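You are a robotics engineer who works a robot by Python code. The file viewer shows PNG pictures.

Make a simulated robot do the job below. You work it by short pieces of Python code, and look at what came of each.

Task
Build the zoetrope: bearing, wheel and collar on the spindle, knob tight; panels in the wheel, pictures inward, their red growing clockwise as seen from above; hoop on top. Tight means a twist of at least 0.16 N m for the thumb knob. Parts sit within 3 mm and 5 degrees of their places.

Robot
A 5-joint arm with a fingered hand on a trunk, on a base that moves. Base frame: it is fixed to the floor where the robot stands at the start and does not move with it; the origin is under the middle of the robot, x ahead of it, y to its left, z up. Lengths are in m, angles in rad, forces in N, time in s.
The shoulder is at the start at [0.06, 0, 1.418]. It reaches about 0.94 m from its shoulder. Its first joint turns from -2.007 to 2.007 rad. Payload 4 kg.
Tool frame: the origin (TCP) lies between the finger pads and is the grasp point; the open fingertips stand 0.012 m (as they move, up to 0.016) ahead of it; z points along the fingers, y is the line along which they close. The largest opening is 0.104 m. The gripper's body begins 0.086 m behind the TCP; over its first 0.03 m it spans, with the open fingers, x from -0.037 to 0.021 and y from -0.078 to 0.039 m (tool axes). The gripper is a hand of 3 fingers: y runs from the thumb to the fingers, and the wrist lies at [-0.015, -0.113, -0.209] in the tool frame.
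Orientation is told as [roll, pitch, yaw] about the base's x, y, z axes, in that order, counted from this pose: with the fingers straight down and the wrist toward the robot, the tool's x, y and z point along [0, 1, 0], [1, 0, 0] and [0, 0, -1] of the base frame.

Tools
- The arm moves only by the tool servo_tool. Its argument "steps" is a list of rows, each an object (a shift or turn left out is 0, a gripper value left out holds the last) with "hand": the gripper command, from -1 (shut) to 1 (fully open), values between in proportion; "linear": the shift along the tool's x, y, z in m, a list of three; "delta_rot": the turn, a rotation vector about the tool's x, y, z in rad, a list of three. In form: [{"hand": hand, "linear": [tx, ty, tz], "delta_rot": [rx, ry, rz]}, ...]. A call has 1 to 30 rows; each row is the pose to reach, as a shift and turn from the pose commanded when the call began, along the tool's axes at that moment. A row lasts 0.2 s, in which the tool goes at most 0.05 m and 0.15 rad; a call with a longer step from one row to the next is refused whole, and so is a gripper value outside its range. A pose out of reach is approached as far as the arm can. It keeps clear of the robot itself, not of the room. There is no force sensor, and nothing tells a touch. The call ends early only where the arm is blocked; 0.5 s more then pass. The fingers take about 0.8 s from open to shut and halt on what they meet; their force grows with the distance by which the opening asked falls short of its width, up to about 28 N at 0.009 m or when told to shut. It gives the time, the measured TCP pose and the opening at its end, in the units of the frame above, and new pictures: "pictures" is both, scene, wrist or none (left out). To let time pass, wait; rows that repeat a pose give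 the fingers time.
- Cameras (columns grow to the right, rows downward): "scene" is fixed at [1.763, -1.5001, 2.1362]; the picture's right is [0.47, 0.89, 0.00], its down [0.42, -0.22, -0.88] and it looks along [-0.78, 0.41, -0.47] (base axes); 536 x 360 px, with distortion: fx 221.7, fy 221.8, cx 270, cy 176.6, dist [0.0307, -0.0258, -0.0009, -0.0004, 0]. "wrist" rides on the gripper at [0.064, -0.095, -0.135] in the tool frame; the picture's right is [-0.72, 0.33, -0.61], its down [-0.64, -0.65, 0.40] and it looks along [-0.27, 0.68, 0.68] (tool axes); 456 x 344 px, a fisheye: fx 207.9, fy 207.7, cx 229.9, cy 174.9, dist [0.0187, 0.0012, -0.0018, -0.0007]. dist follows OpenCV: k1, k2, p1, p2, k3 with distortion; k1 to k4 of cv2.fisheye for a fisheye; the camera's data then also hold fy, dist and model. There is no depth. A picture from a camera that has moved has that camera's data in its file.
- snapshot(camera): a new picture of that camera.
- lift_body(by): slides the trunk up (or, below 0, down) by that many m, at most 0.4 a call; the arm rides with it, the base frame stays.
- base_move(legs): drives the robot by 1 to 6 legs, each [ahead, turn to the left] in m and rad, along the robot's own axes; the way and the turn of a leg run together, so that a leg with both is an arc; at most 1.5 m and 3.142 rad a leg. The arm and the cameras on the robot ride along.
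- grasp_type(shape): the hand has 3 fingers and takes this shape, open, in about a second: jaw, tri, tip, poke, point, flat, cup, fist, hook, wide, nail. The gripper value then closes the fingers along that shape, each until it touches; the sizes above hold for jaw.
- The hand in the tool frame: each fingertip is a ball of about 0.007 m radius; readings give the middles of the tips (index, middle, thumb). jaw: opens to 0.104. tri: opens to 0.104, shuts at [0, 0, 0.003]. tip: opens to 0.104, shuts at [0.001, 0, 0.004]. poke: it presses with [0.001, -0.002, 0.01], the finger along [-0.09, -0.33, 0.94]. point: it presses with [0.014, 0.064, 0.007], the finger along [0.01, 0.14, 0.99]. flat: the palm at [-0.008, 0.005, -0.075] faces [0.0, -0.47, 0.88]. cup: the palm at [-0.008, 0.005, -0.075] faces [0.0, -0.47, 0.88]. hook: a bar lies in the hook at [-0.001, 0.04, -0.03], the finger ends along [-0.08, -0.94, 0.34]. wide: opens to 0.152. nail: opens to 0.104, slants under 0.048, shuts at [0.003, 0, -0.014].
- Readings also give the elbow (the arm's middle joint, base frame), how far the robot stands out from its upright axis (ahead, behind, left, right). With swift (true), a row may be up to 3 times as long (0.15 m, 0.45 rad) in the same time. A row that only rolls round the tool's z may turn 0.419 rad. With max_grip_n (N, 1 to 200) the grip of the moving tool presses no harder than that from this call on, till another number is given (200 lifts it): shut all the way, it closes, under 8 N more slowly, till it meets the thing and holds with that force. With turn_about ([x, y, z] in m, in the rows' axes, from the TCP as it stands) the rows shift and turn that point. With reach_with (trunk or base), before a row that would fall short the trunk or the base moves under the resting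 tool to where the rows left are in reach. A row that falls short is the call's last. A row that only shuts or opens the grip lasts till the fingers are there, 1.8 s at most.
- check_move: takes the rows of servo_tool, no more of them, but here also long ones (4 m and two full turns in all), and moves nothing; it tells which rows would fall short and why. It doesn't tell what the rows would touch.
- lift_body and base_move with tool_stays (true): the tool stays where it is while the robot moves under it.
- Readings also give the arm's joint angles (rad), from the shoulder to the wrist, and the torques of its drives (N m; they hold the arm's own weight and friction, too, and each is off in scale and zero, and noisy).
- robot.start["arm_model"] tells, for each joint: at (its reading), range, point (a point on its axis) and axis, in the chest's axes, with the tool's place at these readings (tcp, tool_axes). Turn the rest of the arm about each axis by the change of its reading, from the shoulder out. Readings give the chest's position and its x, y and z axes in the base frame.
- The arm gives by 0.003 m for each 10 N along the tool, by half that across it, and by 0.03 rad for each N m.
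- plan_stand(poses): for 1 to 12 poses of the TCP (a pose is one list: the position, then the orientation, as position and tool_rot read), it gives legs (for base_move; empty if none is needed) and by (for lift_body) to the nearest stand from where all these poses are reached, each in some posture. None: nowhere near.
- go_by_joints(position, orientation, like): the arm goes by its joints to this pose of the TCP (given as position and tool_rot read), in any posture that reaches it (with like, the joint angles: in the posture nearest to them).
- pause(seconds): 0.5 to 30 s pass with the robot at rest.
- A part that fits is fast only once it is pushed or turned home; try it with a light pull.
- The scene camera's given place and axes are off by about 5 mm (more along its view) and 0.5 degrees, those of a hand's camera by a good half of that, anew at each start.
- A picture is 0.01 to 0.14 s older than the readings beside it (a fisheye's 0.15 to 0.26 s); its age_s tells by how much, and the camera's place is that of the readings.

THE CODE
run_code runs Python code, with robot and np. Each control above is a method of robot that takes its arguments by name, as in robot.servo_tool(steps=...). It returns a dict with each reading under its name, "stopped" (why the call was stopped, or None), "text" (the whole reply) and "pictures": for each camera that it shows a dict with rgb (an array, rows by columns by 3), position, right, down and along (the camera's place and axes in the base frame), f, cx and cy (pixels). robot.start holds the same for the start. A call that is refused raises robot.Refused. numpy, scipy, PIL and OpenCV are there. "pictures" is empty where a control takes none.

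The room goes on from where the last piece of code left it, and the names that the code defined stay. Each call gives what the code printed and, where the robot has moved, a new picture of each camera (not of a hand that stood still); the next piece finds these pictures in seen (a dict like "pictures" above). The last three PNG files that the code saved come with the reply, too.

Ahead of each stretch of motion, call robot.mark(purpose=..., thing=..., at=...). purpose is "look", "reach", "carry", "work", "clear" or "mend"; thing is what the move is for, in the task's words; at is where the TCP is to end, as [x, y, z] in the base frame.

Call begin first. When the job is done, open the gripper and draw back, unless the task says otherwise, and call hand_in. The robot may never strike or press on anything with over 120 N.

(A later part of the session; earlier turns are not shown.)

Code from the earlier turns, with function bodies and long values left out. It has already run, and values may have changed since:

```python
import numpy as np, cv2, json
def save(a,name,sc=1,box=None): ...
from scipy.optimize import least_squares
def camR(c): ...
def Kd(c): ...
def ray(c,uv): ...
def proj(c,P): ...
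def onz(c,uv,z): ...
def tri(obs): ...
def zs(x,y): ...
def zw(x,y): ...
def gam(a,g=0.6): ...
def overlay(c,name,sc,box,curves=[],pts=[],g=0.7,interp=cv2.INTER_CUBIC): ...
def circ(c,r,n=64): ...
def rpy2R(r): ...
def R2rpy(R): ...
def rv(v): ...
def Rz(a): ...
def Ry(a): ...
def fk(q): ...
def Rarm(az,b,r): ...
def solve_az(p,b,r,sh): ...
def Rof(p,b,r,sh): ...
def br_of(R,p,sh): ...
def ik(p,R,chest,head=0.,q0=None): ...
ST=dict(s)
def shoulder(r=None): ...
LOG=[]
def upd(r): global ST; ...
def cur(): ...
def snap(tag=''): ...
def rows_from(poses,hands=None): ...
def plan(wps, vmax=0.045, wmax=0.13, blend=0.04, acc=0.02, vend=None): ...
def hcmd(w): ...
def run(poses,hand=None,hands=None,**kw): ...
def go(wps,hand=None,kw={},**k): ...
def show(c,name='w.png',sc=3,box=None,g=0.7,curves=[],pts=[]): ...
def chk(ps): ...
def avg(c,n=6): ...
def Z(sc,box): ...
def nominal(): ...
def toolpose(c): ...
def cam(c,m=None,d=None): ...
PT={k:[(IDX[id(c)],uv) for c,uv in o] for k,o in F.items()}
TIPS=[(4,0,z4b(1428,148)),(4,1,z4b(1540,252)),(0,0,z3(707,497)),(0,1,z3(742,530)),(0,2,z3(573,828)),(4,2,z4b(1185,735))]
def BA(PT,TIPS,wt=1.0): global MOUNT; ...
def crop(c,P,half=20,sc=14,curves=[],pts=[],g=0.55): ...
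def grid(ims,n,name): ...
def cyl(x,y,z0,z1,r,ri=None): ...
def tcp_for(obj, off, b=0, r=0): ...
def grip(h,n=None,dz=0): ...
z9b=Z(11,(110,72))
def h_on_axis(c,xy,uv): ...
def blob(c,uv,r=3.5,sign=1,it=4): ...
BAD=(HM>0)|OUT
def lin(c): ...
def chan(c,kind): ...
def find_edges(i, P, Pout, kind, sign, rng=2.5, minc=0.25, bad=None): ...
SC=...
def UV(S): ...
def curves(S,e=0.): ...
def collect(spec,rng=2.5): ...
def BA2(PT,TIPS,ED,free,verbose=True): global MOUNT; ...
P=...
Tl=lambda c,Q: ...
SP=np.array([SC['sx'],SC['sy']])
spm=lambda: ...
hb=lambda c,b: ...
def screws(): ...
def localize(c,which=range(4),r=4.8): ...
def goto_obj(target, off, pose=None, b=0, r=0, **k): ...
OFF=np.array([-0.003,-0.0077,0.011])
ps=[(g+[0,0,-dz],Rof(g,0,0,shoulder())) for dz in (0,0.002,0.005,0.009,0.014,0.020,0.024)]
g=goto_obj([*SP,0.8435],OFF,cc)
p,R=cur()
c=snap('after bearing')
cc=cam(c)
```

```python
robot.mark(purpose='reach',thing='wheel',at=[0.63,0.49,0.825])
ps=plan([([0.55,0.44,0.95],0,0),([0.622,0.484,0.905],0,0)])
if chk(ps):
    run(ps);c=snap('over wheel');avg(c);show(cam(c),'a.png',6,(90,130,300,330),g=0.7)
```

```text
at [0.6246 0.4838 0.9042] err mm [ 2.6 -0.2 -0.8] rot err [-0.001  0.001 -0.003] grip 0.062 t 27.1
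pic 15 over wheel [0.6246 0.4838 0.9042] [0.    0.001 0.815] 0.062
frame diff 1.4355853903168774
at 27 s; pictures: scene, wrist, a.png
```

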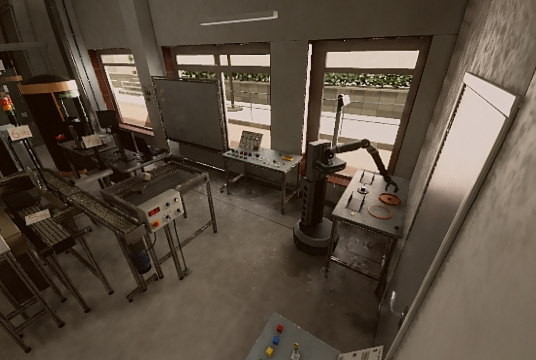

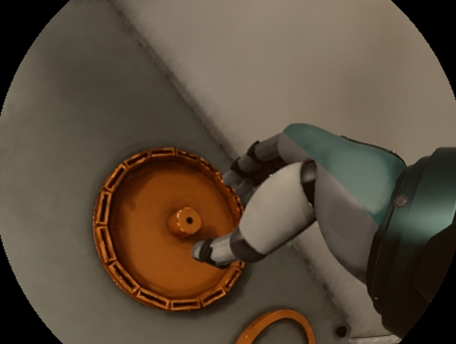

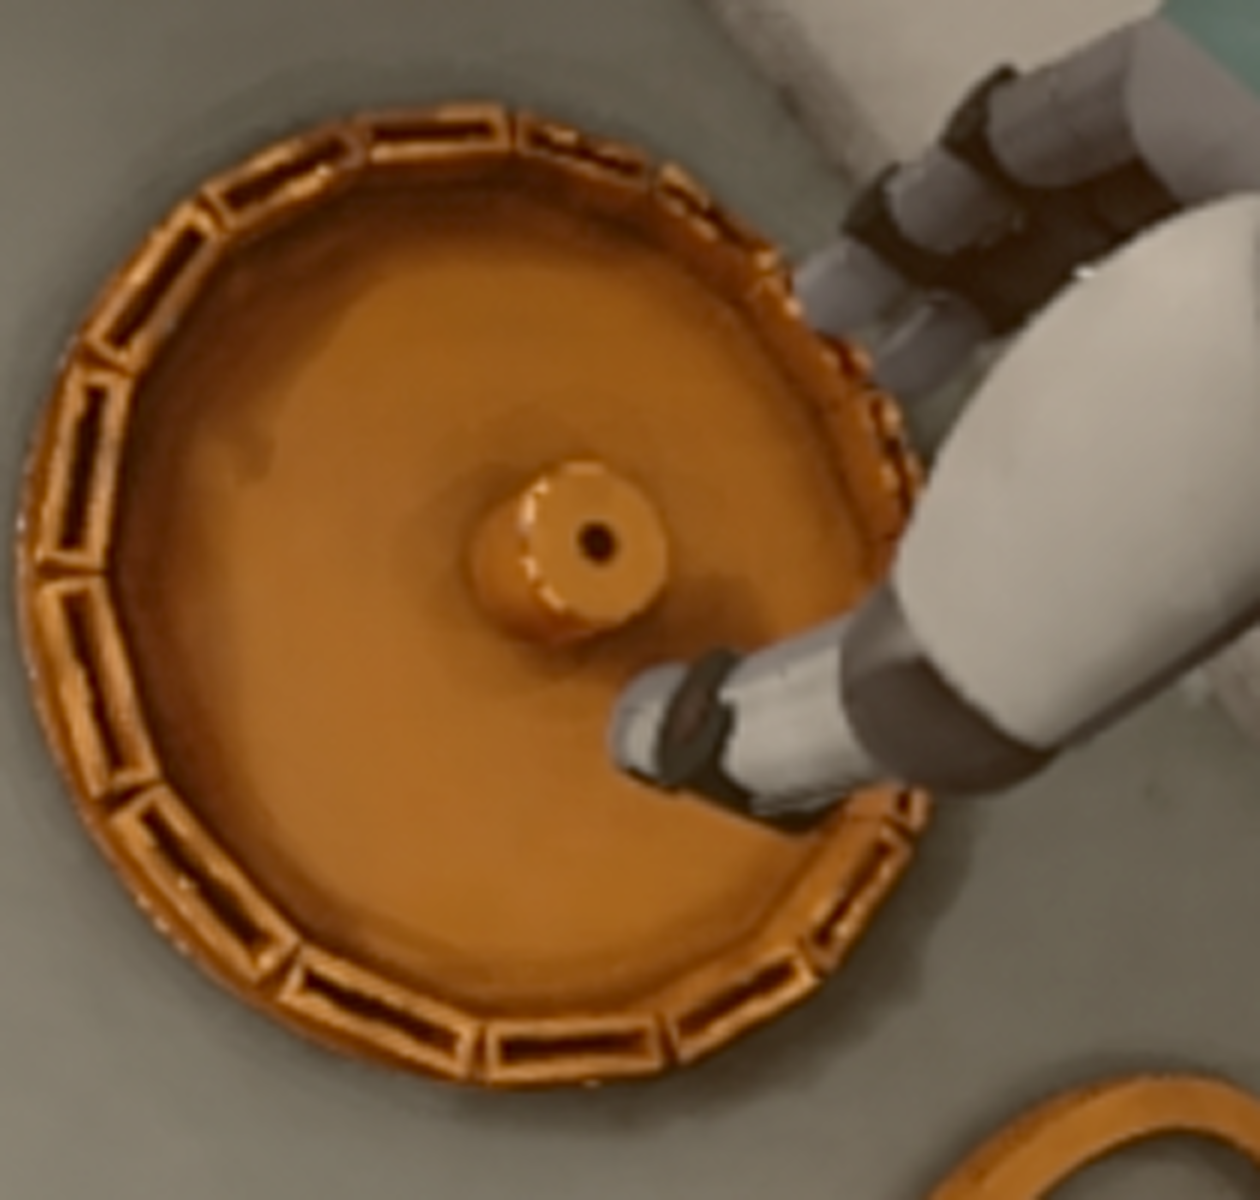

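```python
z15=Z(6,(90,130))
h15=blob(LOG[15],z15(597,541),4,-1);h9=blob(LOG[9],z9b(674,439),3,-1)
PT['hub hole']=[(9,h9),(15,h15)]
PT['knob']+=[(i,blob(LOG[i],proj(cam(LOG[i]),P['knob']),r,-1)) for i,r in [(11,5),(12,5),(14,5),(15,6.5)]]
for i in (11,12,13,14):
    for k in (0,2,3): PT['screw%d'%k].append((i,blob(LOG[i],proj(cam(LOG[i]),screws()[k])+([1.3,0] if i==13 else 0),5.8 if i==13 else 4.8)))
spec={'hO':[2,3,4,5,8,9,10,11,12,13,14,15],'hI':[2,3,4,5,8,9,10,11,12,13,14,15],'near':[2,10,11,12,14],'right':[0,1,2,3,4,5,8]}
free=['zt','th','tx','ty','hx','hy','hRo','hRi','hz','sx','sy','sr','sa','sz','bh']
for it in range(2):
    ED=collect(spec,2.5 if it==0 else 1.5);P=BA2(PT,TIPS,ED,free,it==1)
print(P['hub hole'],P['collar hole'],P['knob']);SP=np.array([SC['sx'],SC['sy']])
sl=[z15(*p) for p in [(430,133),(280,180),(155,293),(85,470),(95,685),(203,880),(378,1015),(574,1047),(740,1010),(858,895)]]
for z in (.815,.82,.825):
    Q=onz(cam(LOG[15]),sl,z);o=least_squares(lambda x:np.hypot(Q[:,0]-x[0],Q[:,1]-x[1])-x[2],[.63,.49,.1]);print(z,o.x,np.degrees(np.diff(np.unwrap(np.arctan2(Q[:,1]-o.x[1],Q[:,0]-o.x[0])))))
```

```text
mount [-0.0023 -0.0014 -0.0004 -0.002  -0.0035  0.0005] sd [0.0005 0.0006 0.0009 0.001  0.0007 0.0015] cost 132.71844030597566 2291
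[[ 0.      0.0002  0.0001  0.0003  0.0022  0.0008  0.0013]
 [ 1.     -0.0004  0.0003 -0.      0.0008 -0.001  -0.0004]
 [ 2.     -0.001  -0.0011  0.0011 -0.0004  0.0007 -0.0004]
 [ 3.      0.0003  0.0004 -0.0009 -0.0001  0.003  -0.0001]
 [ 4.     -0.      0.0001 -0.0003 -0.0006 -0.0008  0.0004]
 [ 5.      0.0002 -0.0001 -0.0006 -0.0008 -0.0001 -0.0017]
 [ 8.      0.0001  0.0001  0.     -0.0005 -0.0004 -0.0014]
 [ 9.     -0.0003 -0.0009  0.0003 -0.0011 -0.0006  0.0003]
 [10.      0.002   0.0003 -0.0004  0.0012 -0.0029  0.0005]
 [11.     -0.0003 -0.0009  0.0006 -0.0001  0.0008  0.0012]
 [12.      0.0003  0.0001  0.0003  0.0007  0.0013  0.0012]
 [13.     -0.0003 -0.      0.0001  0.0007  0.0007  0.001 ]
 [14.     -0.      0.0006 -0.0005  0.0009 -0.0006 -0.0005]
 [15.      0.     -0.      0.     -0.0003 -0.0004 -0.0005]]
{'zt': (0.7998, 0.0012), 'th': (0.5317, 0.0015), 'tx': (0.5275, 0.0008), 'ty': (-0.1957, 0.0009), 'hx': (0.7294, 0.0009), 'hy': (0.2254, 0.0007), 'hRo': (0.106, 0.0002), 'hRi': (0.0924, 0.0002), 'hz': (0.8129, 0.001), 'sx': (0.3854, 0.0007), 'sy': (0.3822, 0.0006), 'sr': (0.0457, 0.0002), 'sa': (1.3188, 0.0019), 'sz': (0.81, 0.0012), 'bh': (-0.0496, 0.0861)}
[(2, 'hO', 100, np.float64(0.04), np.float64(0.08)), (3, 'hO', 110, np.float64(0.01), np.float64(0.12)), (4, 'hO', 68, np.float64(-0.02), np.float64(0.07)), (5, 'hO', 50, np.float64(-0.03), np.float64(0.06)), (8, 'hO', 62, np.float64(-0.01), np.float64(0.09)), (9, 'hO', 21, np.float64(0.04), np.float64(0.07)), (10, 'hO', 62, np.float64(0.01), np.float64(0.23)), (11, 'hO', 68, np.float64(-0.03), np.float64(0.11)), (12, 'hO', 68, np.float64(0.01), np.float64(0.19)), (13, 'hO', 39, np.float64(-0.01), np.float64(0.13)), (14, 'hO', 63, np.float64(-0.0), np.float64(0.1)), (15, 'hO', 32, np.float64(0.0), np.float64(0.06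)), (2, 'hI', 66, np.float64(-0.04), np.float64(0.11)), (3, 'hI', 59, np.float64(-0.01), np.float64(0.08)), (4, 'hI', 52, np.float64(-0.01), np.float64(0.08)), (5, 'hI', 39, np.float64(-0.0), np.float64(0.08)), (8, 'hI', 46, np.float64(0.01), np.float64(0.06)), (9, 'hI', 8, np.float64(0.03), np.float64(0.04)), (10, 'hI', 53, np.float64(0.02), np.float64(0.07)), (11, 'hI', 52, np.float64(0.04), np.float64(0.13)), (12, 'hI', 52, np.float64(-0.02), np.float64(0.1)), (13, 'hI', 51, np.float64(-0.01), np.float64(0.09)), (14, 'hI', 53, np.float64(0.0), np.float64(0.1)), (15, 'hI', 24, np.float64(-0.01), np.float64(0.08)), (2, 'near', 28, np.float64(0.03), np.float64(0.3)), (10, 'near', 39, np.float64(-0.01), np.float64(0.13)), (11, 'near', 28, np.float64(0.01), np.float64(0.1)), (12, 'near', 14, np.float64(0.01), np.float64(0.11)), (14, 'near', 33, np.float64(-0.01), np.float64(0.12)), (0, 'right', 101, np.float64(-0.04), np.float64(0.1)), (1, 'right', 109, np.float64(-0.0), np.float64(0.07)), (2, 'right', 66, np.float64(-0.01), np.float64(0.24)), (3, 'right', 77, np.float64(-0.03), np.float64(0.32)), (4, 'right', 60, np.float64(0.02), np.float64(0.14)), (5, 'right', 49, np.float64(0.01), np.float64(0.09)), (8, 'right', 59, np.float64(0.0), np.float64(0.16))]
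[0.6347 0.4935 0.8314] [ 0.6348 -0.034   0.8139] [0.959  0.1557 0.8089]
0.815 [0.6375 0.4937 0.0989] [22.6399 22.0784 21.9084 22.0279 21.7327 22.5421 22.7977 22.1311 23.2181]
0.82 [0.6348 0.4928 0.0967] [22.6399 22.0784 21.9084 22.0279 21.7327 22.5421 22.7977 22.1311 23.2181]
0.825 [0.632  0.492  0.0945] [22.6399 22.0784 21.9084 22.0279 21.7327 22.5421 22.7977 22.1311 23.2181]
at 27 s; pictures: none, as the robot has not moved
```

```python
g=goto_obj([0.6347,0.4935,0.8215],np.array([-0.0025,0.0005,0]),cam(LOG[15]))
run(plan([(g+[0,0,0.035],0,0),(g,0,0)],vmax=0.03,acc=0.012,blend=0.015,vend=0.005),hand=hcmd(0.048))
grip(-1,22)
c=snap('wheel gripped');avg(c,4);show(cam(c),'a.png',5,(80,100,320,344),g=0.7);print(ST['joint torques'])
```

```text
at [0.6312 0.4949 0.822 ] err mm [-1.4  0.5  0.8] rot err [-0.001  0.001 -0.   ] grip 0.0483 t 28.6
grip 0.0243 [[0.0056, 0.0172, 0.0041], [-0.0114, 0.0178, 0.0043], [-0.0001, -0.0209, 0.0032]] [0.6312, 0.495, 0.8223] t 30.3
pic 16 wheel gripped [0.6312 0.495  0.8223] [ 0.    -0.001  0.817] 0.0243
frame diff 4.047302121583027
[0.88, -24.08, 0.09, -6.02, 0.05, -0.79, 0.22]
at 30 s; pictures: scene, wrist, a.png
```

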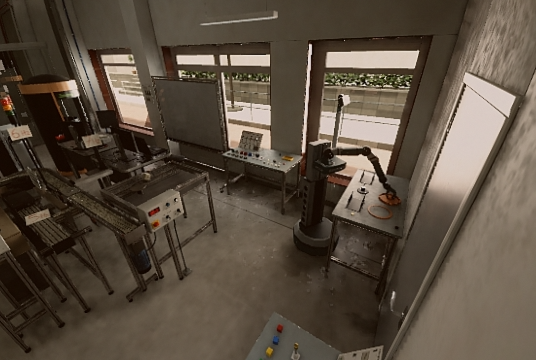

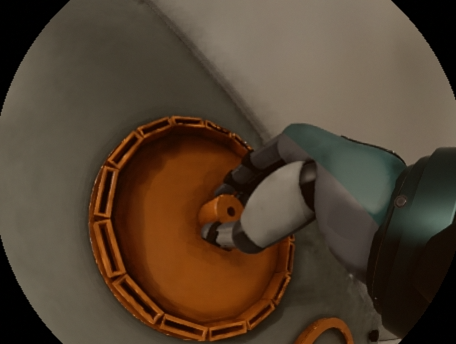

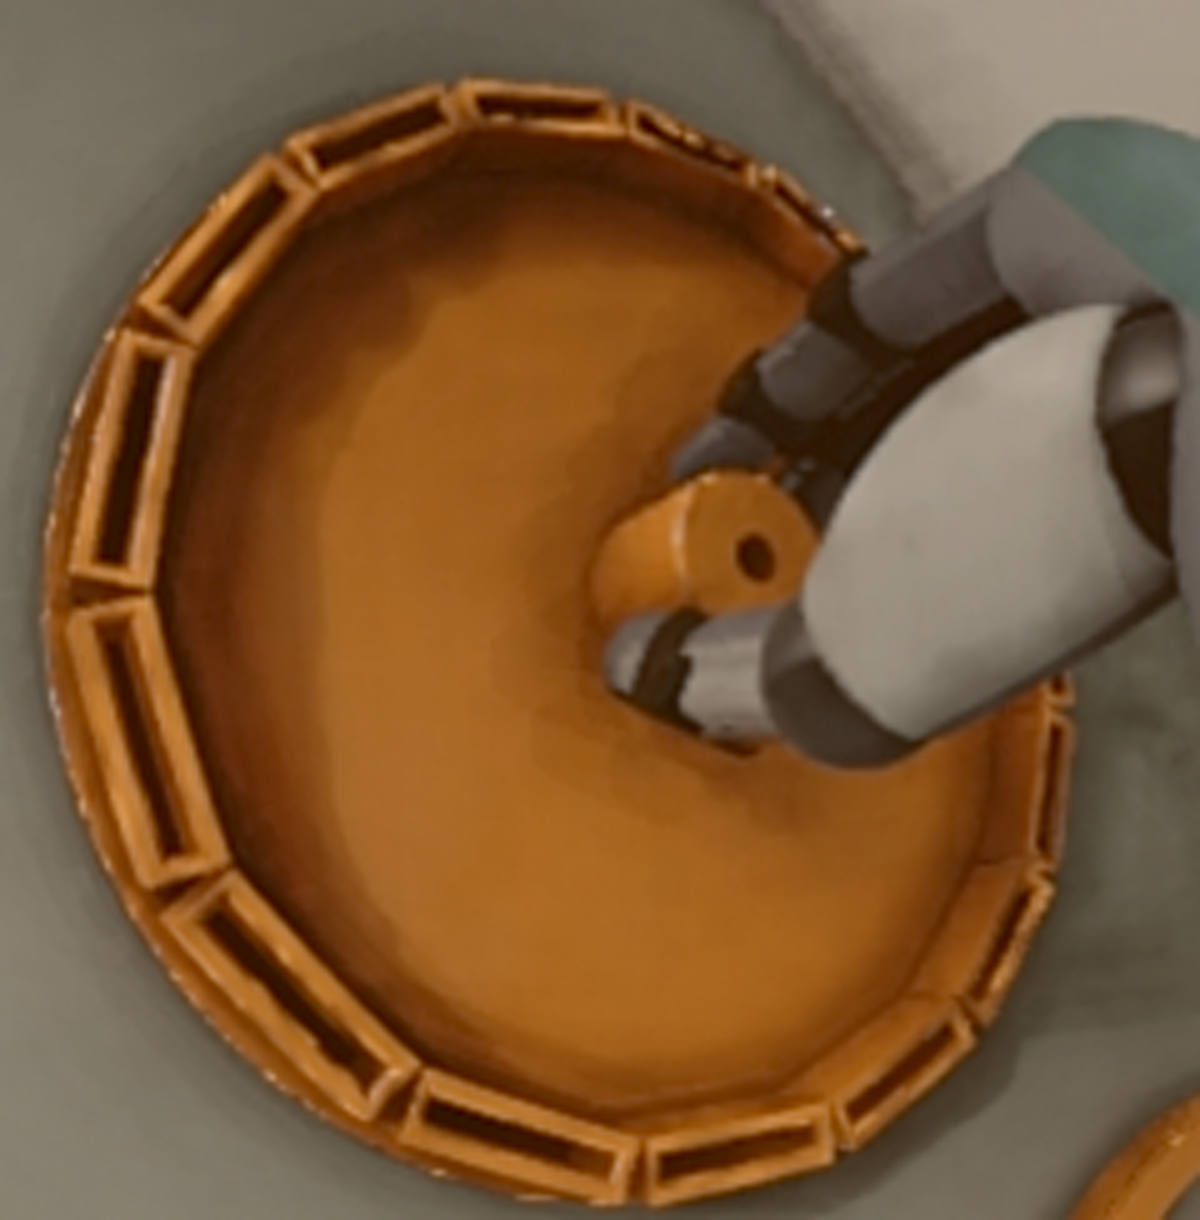

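```python
WM=dict(Rs=.0975,a=.0155,b=.002,zs=.019,hub=.032)
def slot_frames(pose):
    # pose: x,y,z(bottom),tiltx,tilty,angle
    R=rv([pose[3],pose[4],0]);an=pose[5]+np.arange(16)*np.pi/8
    er=np.c_[np.cos(an),np.sin(an),0*an]@R.T;et=np.c_[-np.sin(an),np.cos(an),0*an]@R.T
    return np.array(pose[:3]),er,et,R[:,2]
TL=np.linspace(-.8,.8,9);TS=np.linspace(-.3,.3,3)
def slot_curves(pose,W,e=0):
    o,er,et,ez=slot_frames(pose);C=o+W['Rs']*er+W['zs']*ez;a,b=W['a'],W['b']
    L=[C[:,None]+sg*(b+e)*er[:,None]+a*TL[None,:,None]*et[:,None] for sg in(1,-1)]+[C[:,None]+sg*(a+e)*et[:,None]+b*TS[None,:,None]*er[:,None] for sg in(1,-1)]
    return np.concatenate(L,1)  # 16 x 24 x 3
SEG=[slice(0,9),slice(9,18),slice(18,21),slice(21,24)]
def hole(pose,W=None): o,er,et,ez=slot_frames(pose);return o+(W or WM)['hub']*ez
def slot_edges(i,pose,rng=1.5,slots=range(16),maxang=38,bad=None):
    cu=slot_curves(pose,WM);co=slot_curves(pose,WM,.001);out=[];c=cam(LOG[i]);o,er,et,ez=slot_frames(pose)
    for k in slots:
        v=c['position']-cu[k].mean(0)
        if np.degrees(np.arctan2(abs(v@er[k]),v@ez))>maxang: continue
        for sgm in SEG:
            E=find_edges(i,cu[k,sgm],co[k,sgm],'red',1,rng,.45,bad)
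            if len(E): E[:,0]+=k*24+sgm.start;out.append(E)
    return np.vstack(out) if out else np.zeros((0,5))
def slot_res(c,pose,W,E): return ((proj(c,slot_curves(pose,W).reshape(-1,3)[E[:,0].astype(int)])-E[:,1:3])*E[:,3:5]).sum(1)
def slot_draw(pose): 
    o,er,et,ez=slot_frames(pose);C=o+WM['Rs']*er+WM['zs']*ez
    return [np.array([C[k]+x*WM['a']*et[k]+y*WM['b']*er[k] for x,y in[(1,1),(1,-1),(-1,-1),(-1,1),(1,1)]]) for k in range(16)]
Q=onz(cam(LOG[15]),sl,.8185);an=np.angle(np.mean(np.exp(16j*np.arctan2(Q[:,1]-.4935,Q[:,0]-.635))))/16
w15=np.array([.6352,.4933,.7995,0,0,an]);w16=w15.copy()
h16=blob(LOG[16],Z(5,(80,100))(756,558),5.5,-1)
for it in range(4):
    E15=slot_edges(15,w15,2 if it<2 else 1);E16=slot_edges(16,w16,2.5 if it<2 else 1)
    def un(x): return np.r_[x[0:2],.7995,0,0,x[2]],np.r_[x[3:5],.7995,0,0,x[5]],dict(zip(WM,x[6:11])),x[11:17],x[17:23]
    def f(x):
        a,b,W,d1,d2=un(x);c1=cam(LOG[15],d=d1);c2=cam(LOG[16],d=d2);pr=np.r_[[.0006]*3,[.0018]*3]
        return np.r_[slot_res(c1,a,W,E15)/.3,slot_res(c2,b,W,E16)/.3,(proj(c1,hole(a,W))-h15)/.1,(proj(c2,hole(b,W))-h16)/.1,(proj(cam(LOG[9]),hole(a,W))-h9)/.3,d1/pr,d2/pr,(a-b)[:2]/.002]
    o=least_squares(f,np.r_[w15[[0,1,5]],w16[[0,1,5]],list(WM.values()),np.zeros(12)],loss='soft_l1',x_scale='jac');w15,w16,WM,d1,d2=un(o.x)
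LOG[15]['d']=d1;LOG[16]['d']=d2
print(w15,w16,WM,d1,d2,len(E15),len(E16),slot_res(cam(LOG[16]),w16,WM,E16).std(),o.fun[-20:-14])
c=cam(LOG[16]);show(c,'a.png',6,(80,105,310,344),curves=slot_draw(w16),pts=[hole(w16)])
print('hole in tool',c['R'].T@(hole(w16)-c['p']))
```

```text
[0.6341 0.4928 0.7995 0.     0.     0.1377] [0.6322 0.492  0.7995 0.     0.     0.1379] {'Rs': np.float64(0.09631896633736763), 'a': np.float64(0.015305653895272156), 'b': np.float64(0.0026479921917085918), 'zs': np.float64(0.02023386281155216), 'hub': np.float64(0.03309730507197857)} [ 0.0001 -0.0003  0.0002 -0.0056 -0.0012 -0.    ] [ 0.0001  0.0001 -0.0002 -0.0035  0.0004  0.    ] 217 205 0.3219363467187377 [-0.02   -0.4906 -0.2513 -0.341  -0.4291 -0.2582]
hole in tool [-0.0027 -0.0012 -0.0104]
at 30 s; pictures: a.png
```

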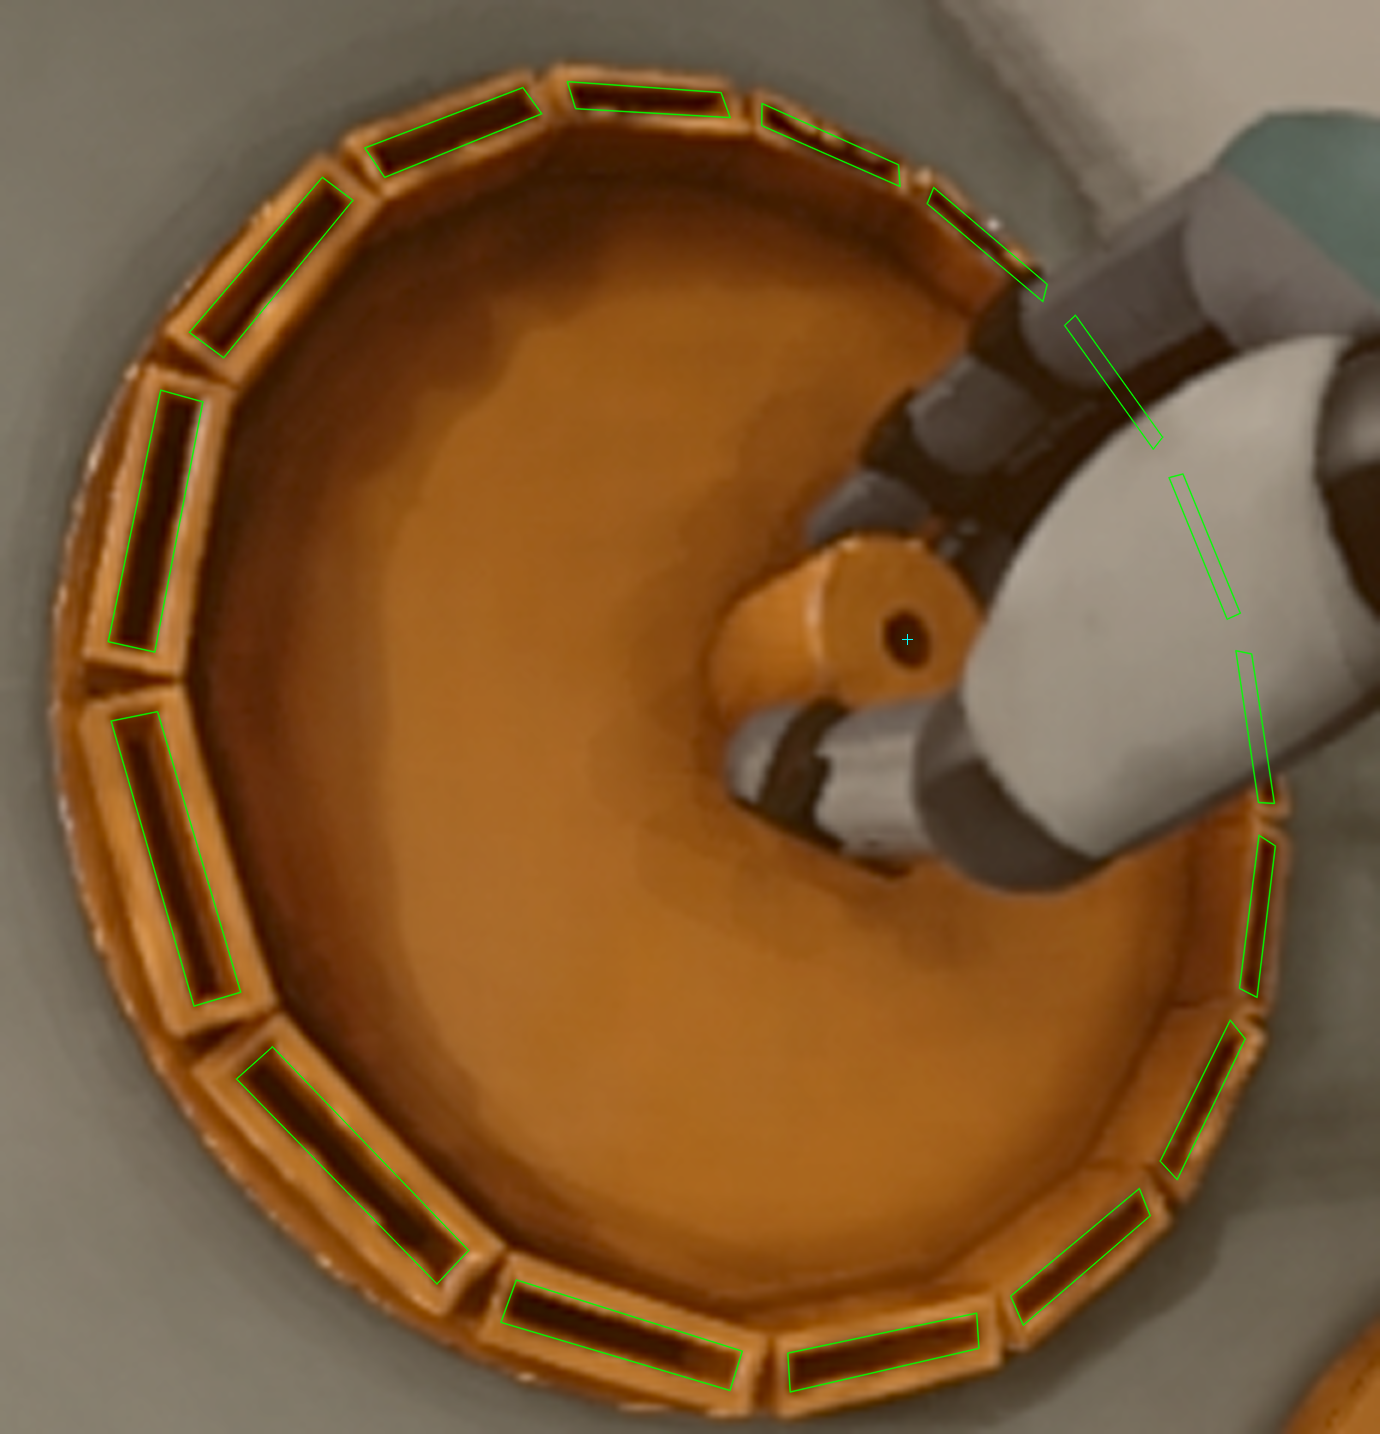

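```python
robot.mark(purpose='carry',thing='wheel',at=[0.385,0.384,0.877])
c=cam(LOG[16]);p,R=cur()
o_,er_,et_,ez_=slot_frames(w16);WH=(c['R'].T@(o_-c['p']),c['R'].T@er_[0],c['R'].T@ez_)
g=tcp_for([*SP,0.930],WH[0])
ps=plan([(p+[0,0,0.135],0,0),(g+[0,0,0.004],0,0)],vmax=0.04,acc=0.01,blend=0.06)
if chk(ps):
    run(ps);c=snap('wheel over spindle');avg(c);print(ST['fingertips'],ST['joint torques'])
def held_pose(c,WH):
    ez=c['R']@WH[2];e0=c['R']@WH[1];t=np.cross([0,0,1],ez);e0=rv(t).T@e0
    return np.r_[c['p']+c['R']@WH[0],t[:2],np.arctan2(e0[1],e0[0])]
w=held_pose(cam(c),WH);show(cam(c),'a.png',6,(80,105,310,344),curves=slot_draw(w),pts=[hole(w)])
```

```text
at [0.384  0.3859 0.9576] err mm [0.4 1.4 0.9] rot err [ 0.     0.    -0.006] grip 0.0225 t 33.6
pic 17 wheel over spindle [0.384  0.3859 0.9576] [0.    0.    1.062] 0.0225
frame diff 6.750106249150007
[[0.0056, 0.0172, 0.0041], [-0.0114, 0.0178, 0.0043], [0.001, -0.0197, 0.0035]] [0.28, -16.8, 0.27, -4.25, -0.03, -0.88, 0.24]
at 34 s; pictures: scene, wrist, a.png
```

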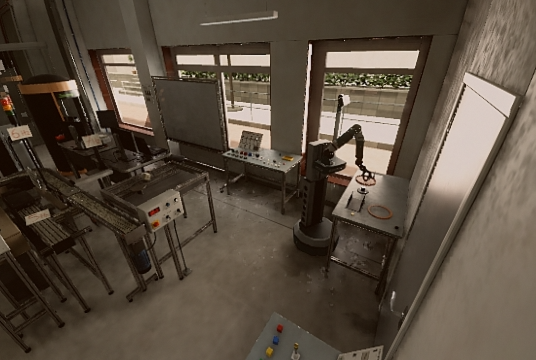

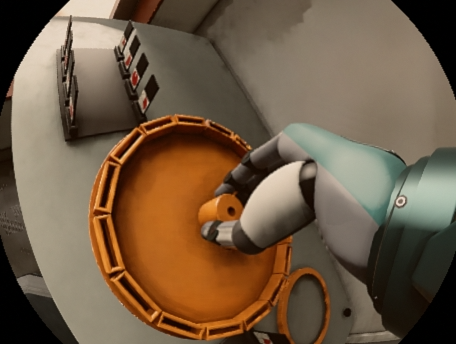

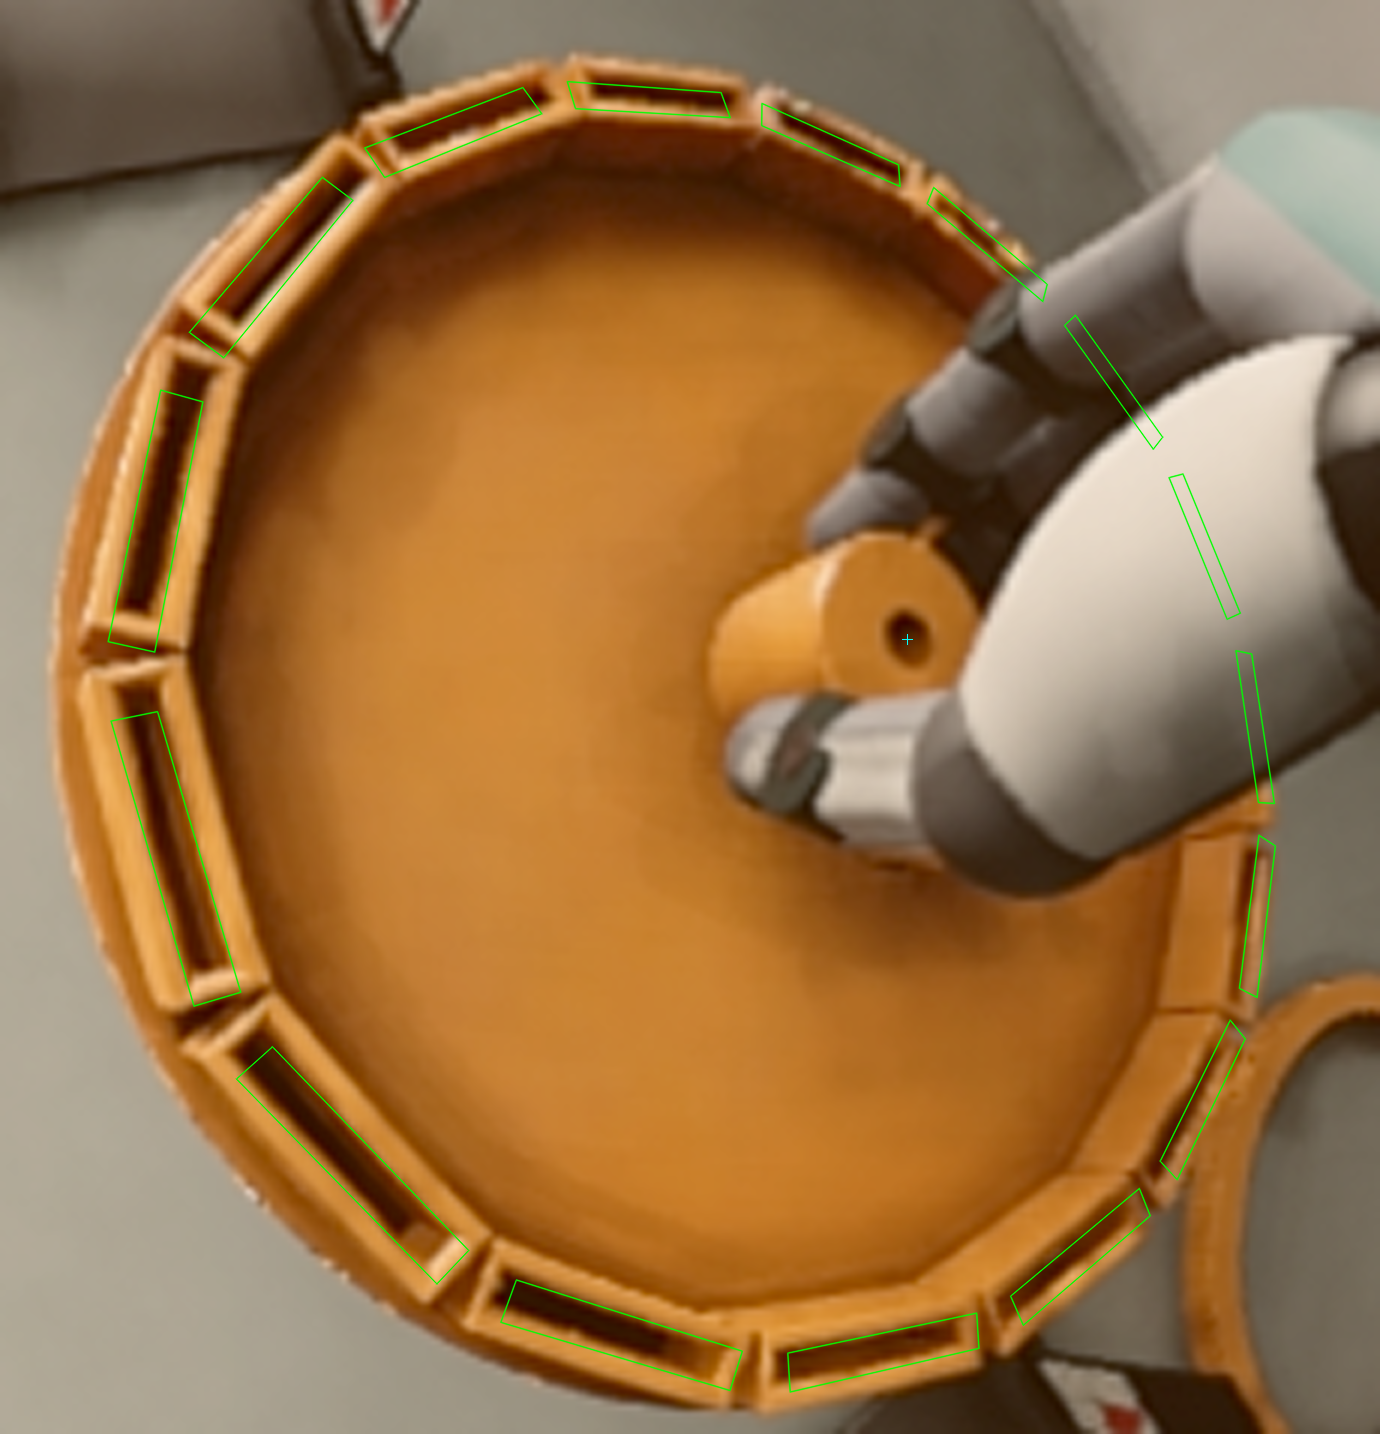

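```python
def discmask(c,ctr,r):
    m=np.zeros((344,456),np.uint8);cv2.fillPoly(m,[np.round(proj(c,circ(ctr,r))).astype(np.int32)],1);return m>0
PRI=np.r_[[.0006]*3,[.0018]*3]
def localize2(i,bad=None,pts=[],names=('hO','hI','near','right')):
    global BAD
    old=BAD;BAD=BAD|bad if bad is not None else BAD
    try:
        for it in range(2):
            E=collect({n:[i] for n in names},2.5 if it==0 else 1.2);cu=curves(SC)
            def f(d):
                c=cam(LOG[i],d=d);r=[d/PRI]
                for _,nm,e in E: r.append((((proj(c,cu[nm][e[:,0].astype(int)])-e[:,1:3])*e[:,3:5]).sum(1)+(SC['bh'] if nm[0]=='h' else 0))/.15*min(1,np.sqrt(6/len(e))))
                for Q,uv,sg in pts: r.append((proj(c,Q)-uv)/sg)
                return np.concatenate(r)
            o=least_squares(f,np.zeros(6),x_scale=.001,loss='soft_l1');LOG[i]['d']=o.x
    finally: BAD=old
    print('loc',o.x,'cost',round(o.cost,2),[(nm,len(e)) for _,nm,e in E])
def fit_wheel(i,w,free=range(6),hole_uv=None,rngs=(2.5,1.5,1),prior=None,**k):
    w=np.array(w,float);free=list(free);c=cam(LOG[i])
    for rng in rngs:
        E=slot_edges(i,w,rng,**k)
        def un(x): a=w.copy();a[free]=x;return a
        def f(x):
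            a=un(x);r=[slot_res(c,a,WM,E)/.3]
            if hole_uv is not None: r.append((proj(c,hole(a))-hole_uv)/.1)
            if prior is not None: r.append((a-prior[0])/prior[1])
            return np.concatenate(r)
        o=least_squares(f,w[free],loss='soft_l1',x_scale='jac');w=un(o.x)
    print('wheel',w,len(E),round(slot_res(c,w,WM,E).std(),2));return w
c=LOG[17];localize2(17,discmask(cam(c),w[:3]+[0,0,.015],.113),[(P['knob'],blob(c,proj(cam(c),P['knob']),5,-1),.3)])
w=held_pose(cam(c),WH);w[5]-=np.radians(1.5)
h17=blob(c,Z(6,(80,105))(907,635),5.5,-1)
w17=fit_wheel(17,w,hole_uv=h17);wchk=fit_wheel(16,w16,hole_uv=h16)
cc=cam(c);show(cc,'a.png',6,(80,105,310,344),curves=slot_draw(w17),pts=[hole(w17)])
print(SP,cc['R'].T@(w17[:3]-cc['p']),WH[0])
```

```text
loc [ 0.0002 -0.0007  0.0002  0.0009  0.0002  0.0018] cost 8.53 [('hO', 71), ('hI', 57), ('near', 38), ('right', 6)]
wheel [0.3855 0.3833 0.9338 0.0119 0.0305 0.3643] 177 0.28
wheel [0.6322 0.492  0.7995 0.0002 0.     0.1378] 204 0.32
[0.3854 0.3822] [-0.0018 -0.0006  0.023 ] [-0.0027 -0.0011  0.0227]
at 34 s; pictures: a.png
```

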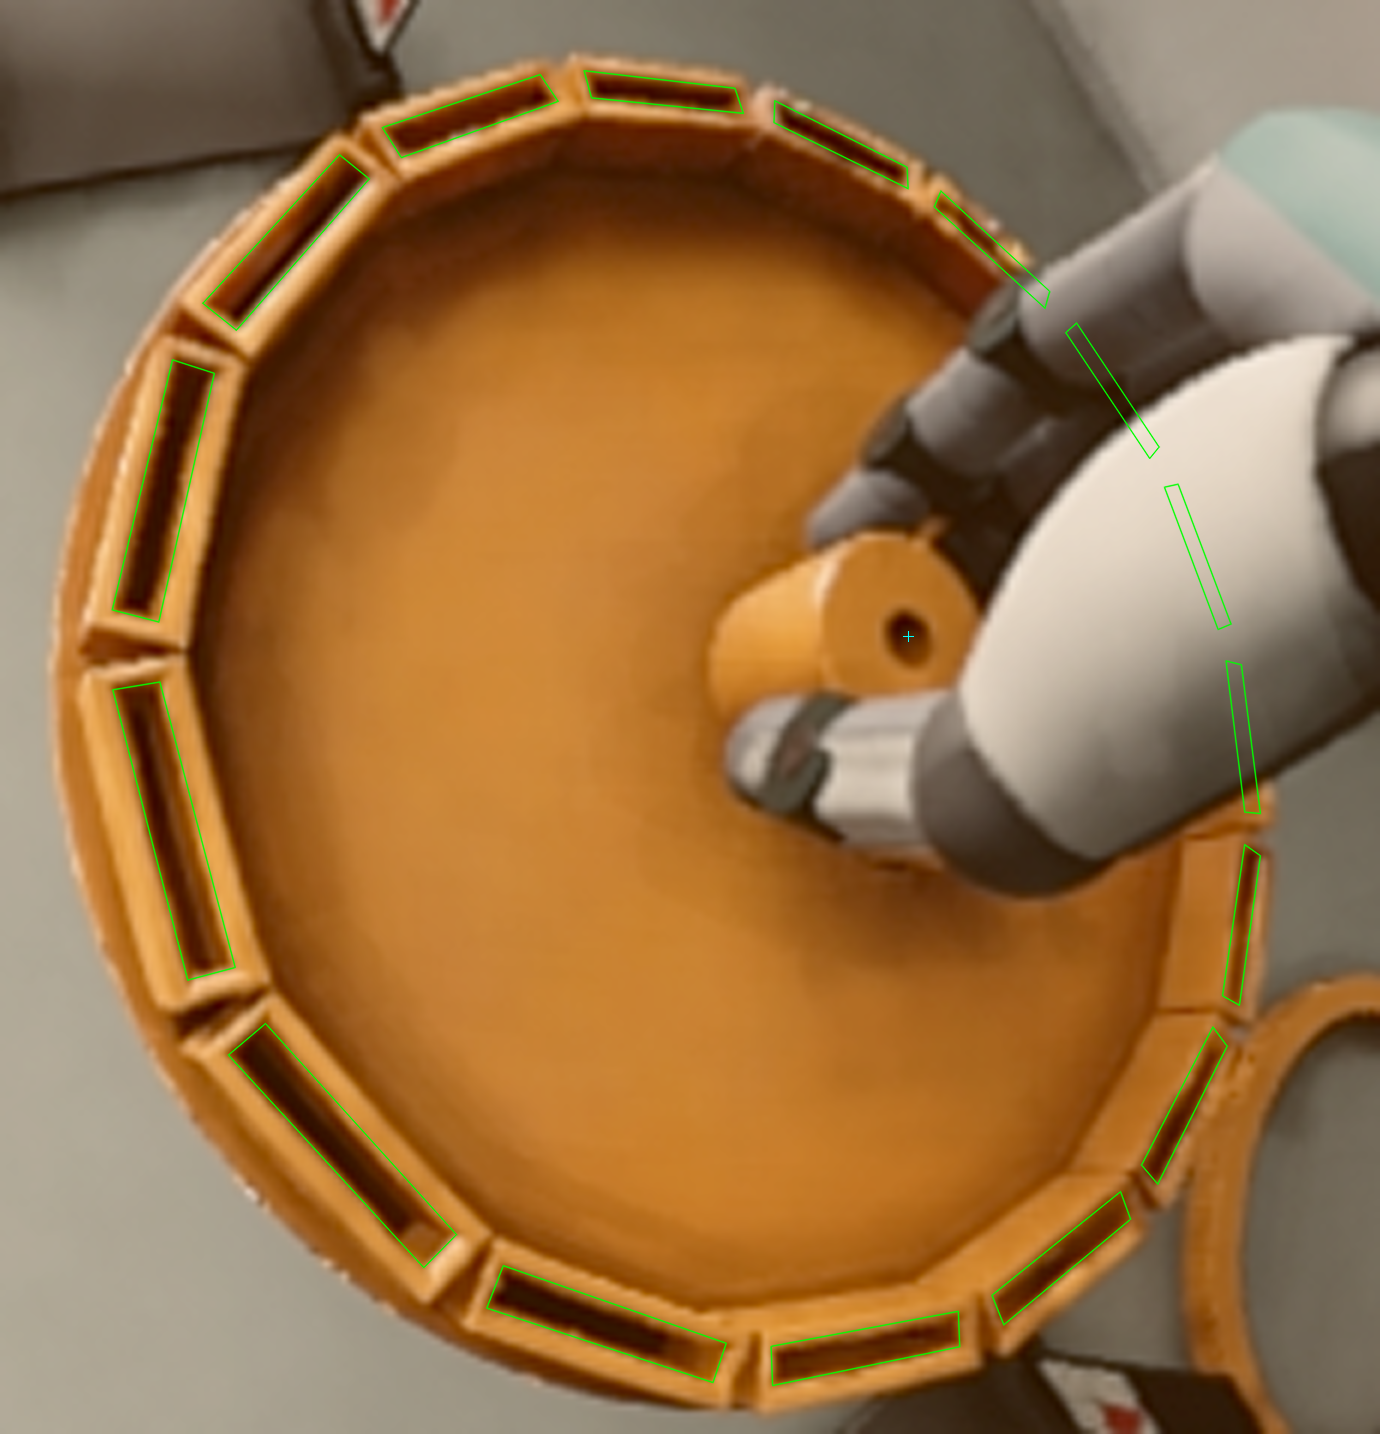

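```python
def level_br(p,ez_t,b0=0,r0=0):
    o=least_squares(lambda x:(Rof(p,x[0],x[1],shoulder())@ez_t)[:2],[b0,r0]);return o.x
o_,er_,et_,ez_=slot_frames(w17);WH=(cc['R'].T@(o_-cc['p']),cc['R'].T@er_[0],cc['R'].T@ez_)
b,r=level_br(cc['p'],WH[2]);print(b,r)
def fixcur(cc):
    # take the refined pose as the present reading
    ST['position']=list(cc['p']);ST['tool_rot']=list(R2rpy(cc['R']))
fixcur(cc)
g=tcp_for([*SP,0.9135],WH[0],b,r);Rg=Rof(g,b,r,shoulder())
ps=plan([(g,b,r)],vmax=0.012,acc=0.008)+[(g+[0,0,-dz],Rg) for dz in (0.002,0.004,0.007,0.010,0.014,0.018)]
run(ps)
c=snap('wheel on tip');avg(c,4);print(ST['fingertips'],ST['joint torques'])
w=held_pose(cam(c),WH);print(w);i=len(LOG)-1
w18=fit_wheel(i,w,hole_uv=blob(c,proj(cam(c),hole(w)),5.5,-1))
show(cam(c),'a.png',6,(80,105,310,344),curves=slot_draw(w18),pts=[hole(w18)])
```

```text
-0.004721406818933867 -0.050923796038792914
at [0.382  0.3838 0.9194] err mm [-1.4  0.1  1. ] rot err [-0.007  0.003  0.006] grip 0.0228 t 35.7
pic 18 wheel on tip [0.382  0.3838 0.9194] [-0.031  0.004  1.118] 0.0228
frame diff 7.992313936488508
[[0.0056, 0.0172, 0.0041], [-0.011, 0.019, 0.0033], [-0.0003, -0.0198, 0.0027]] [0.19, -17.93, 0.21, -3.2, 0.02, -1.02, 0.23]
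[ 0.3839  0.3825  0.8962 -0.0064  0.0035  0.4164]
wheel [ 0.3843  0.3824  0.8961 -0.0071  0.0041  0.4356] 206 0.22
at 36 s; pictures: scene, wrist, a.png
```

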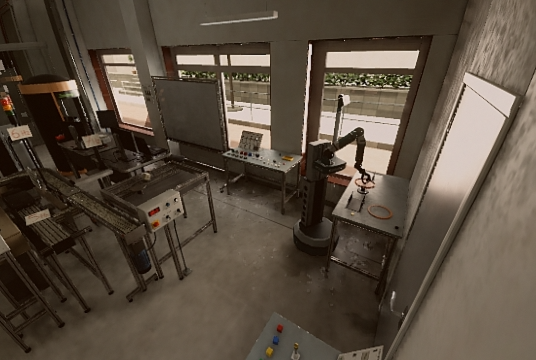

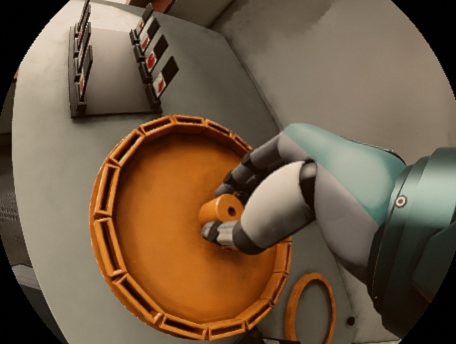

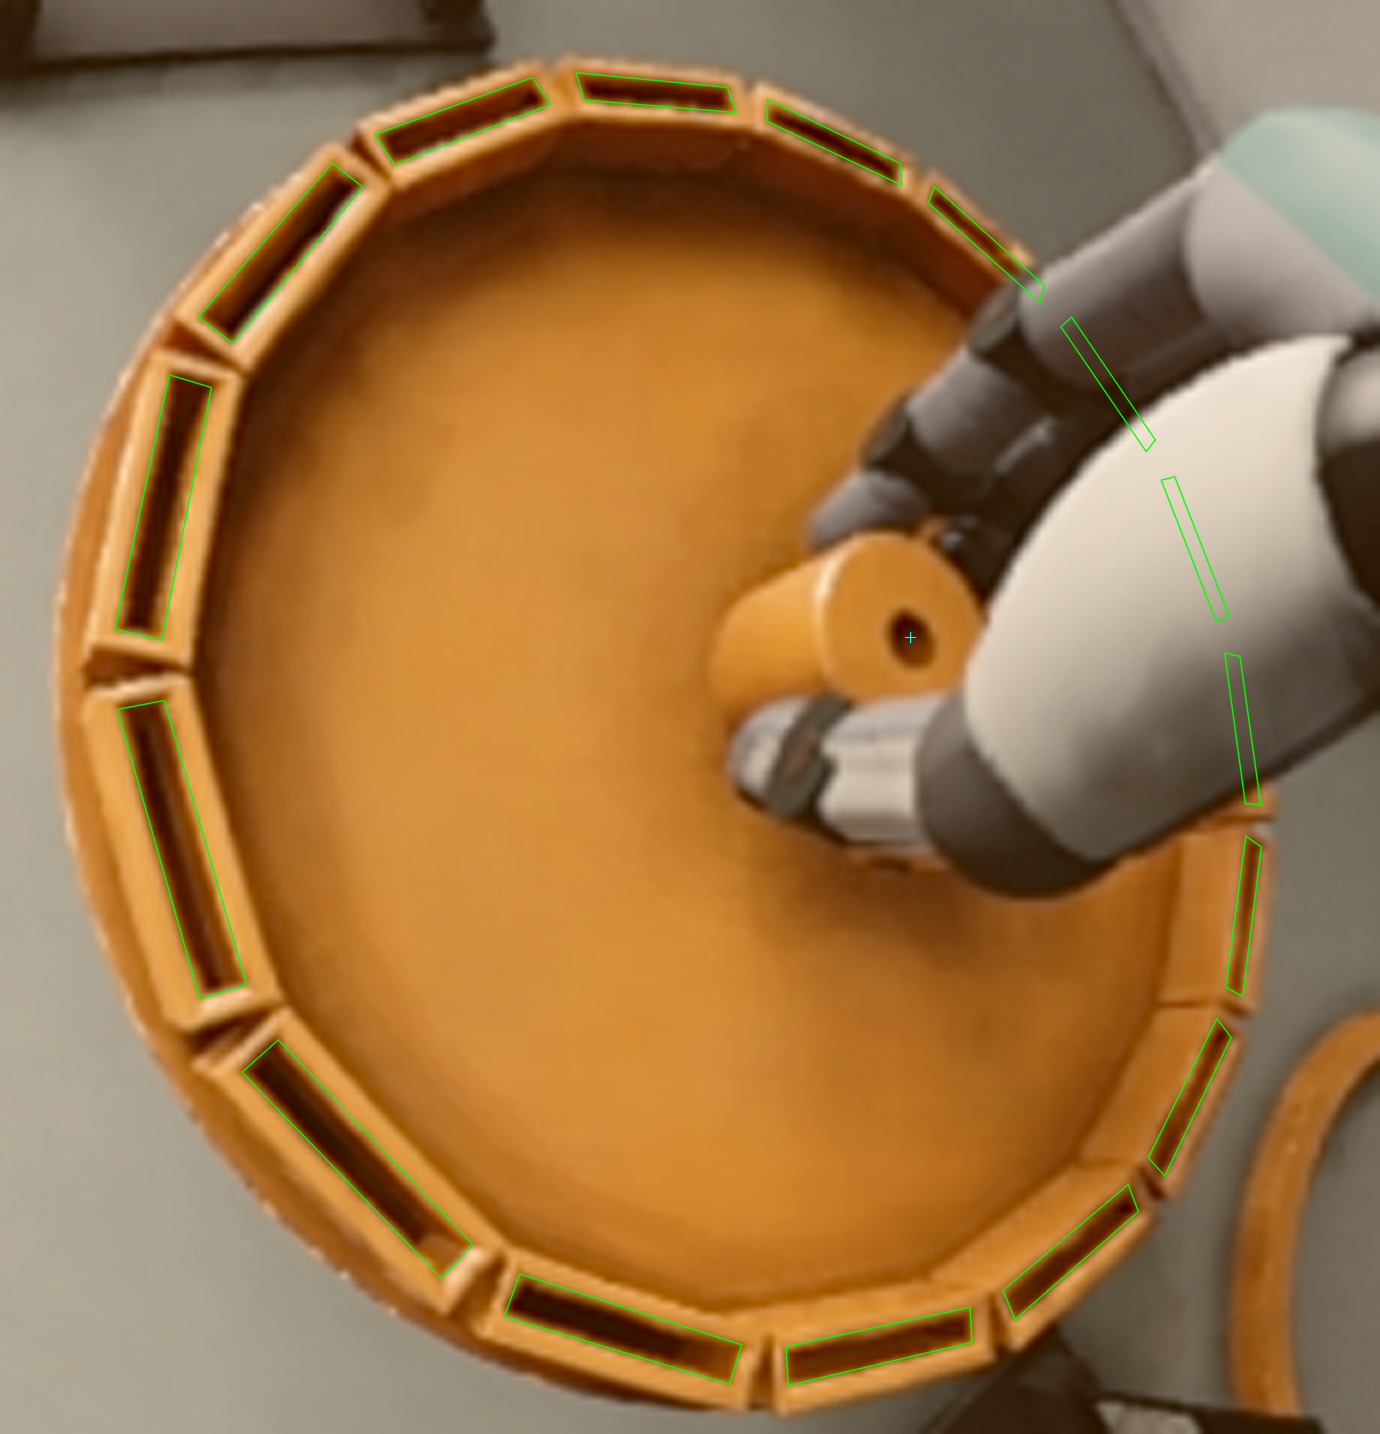

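```python
cc=cam(c);fixcur(cc);p,R=cur()
g=p+[0.0007,-0.0001,0.8535-w18[2]]
run(plan([(g,b+0.002,r+0.006)],vmax=0.01,acc=0.005,vend=0.002))
c=snap('wheel seated');avg(c,4);print(ST['fingertips'],ST['joint torques'])
w=held_pose(cam(c),WH);w[5]+=.02;print(w);i=len(LOG)-1
w19=fit_wheel(i,w)
show(cam(c),'a.png',6,(80,105,310,344),curves=slot_draw(w19),pts=[hole(w19)])
```

```text
at [0.3825 0.3827 0.8769] err mm [-0.2 -1.3  0.5] rot err [-0.    -0.002  0.001] grip 0.0222 t 37.5
pic 19 wheel seated [0.3825 0.3827 0.8769] [-0.029 -0.003  1.109] 0.0222
frame diff 6.16265894872841
[[0.0056, 0.0172, 0.0041], [-0.0111, 0.0182, 0.0039], [0.001, -0.0205, 0.0028]] [1.21, -18.33, 0.07, -4.22, -0.05, -1.15, 0.16]
[0.3847 0.3814 0.8535 0.0005 0.0028 0.4287]
wheel [0.3841 0.3812 0.8537 0.0044 0.0052 0.4037] 180 0.27
at 37 s; pictures: scene, wrist, a.png
```

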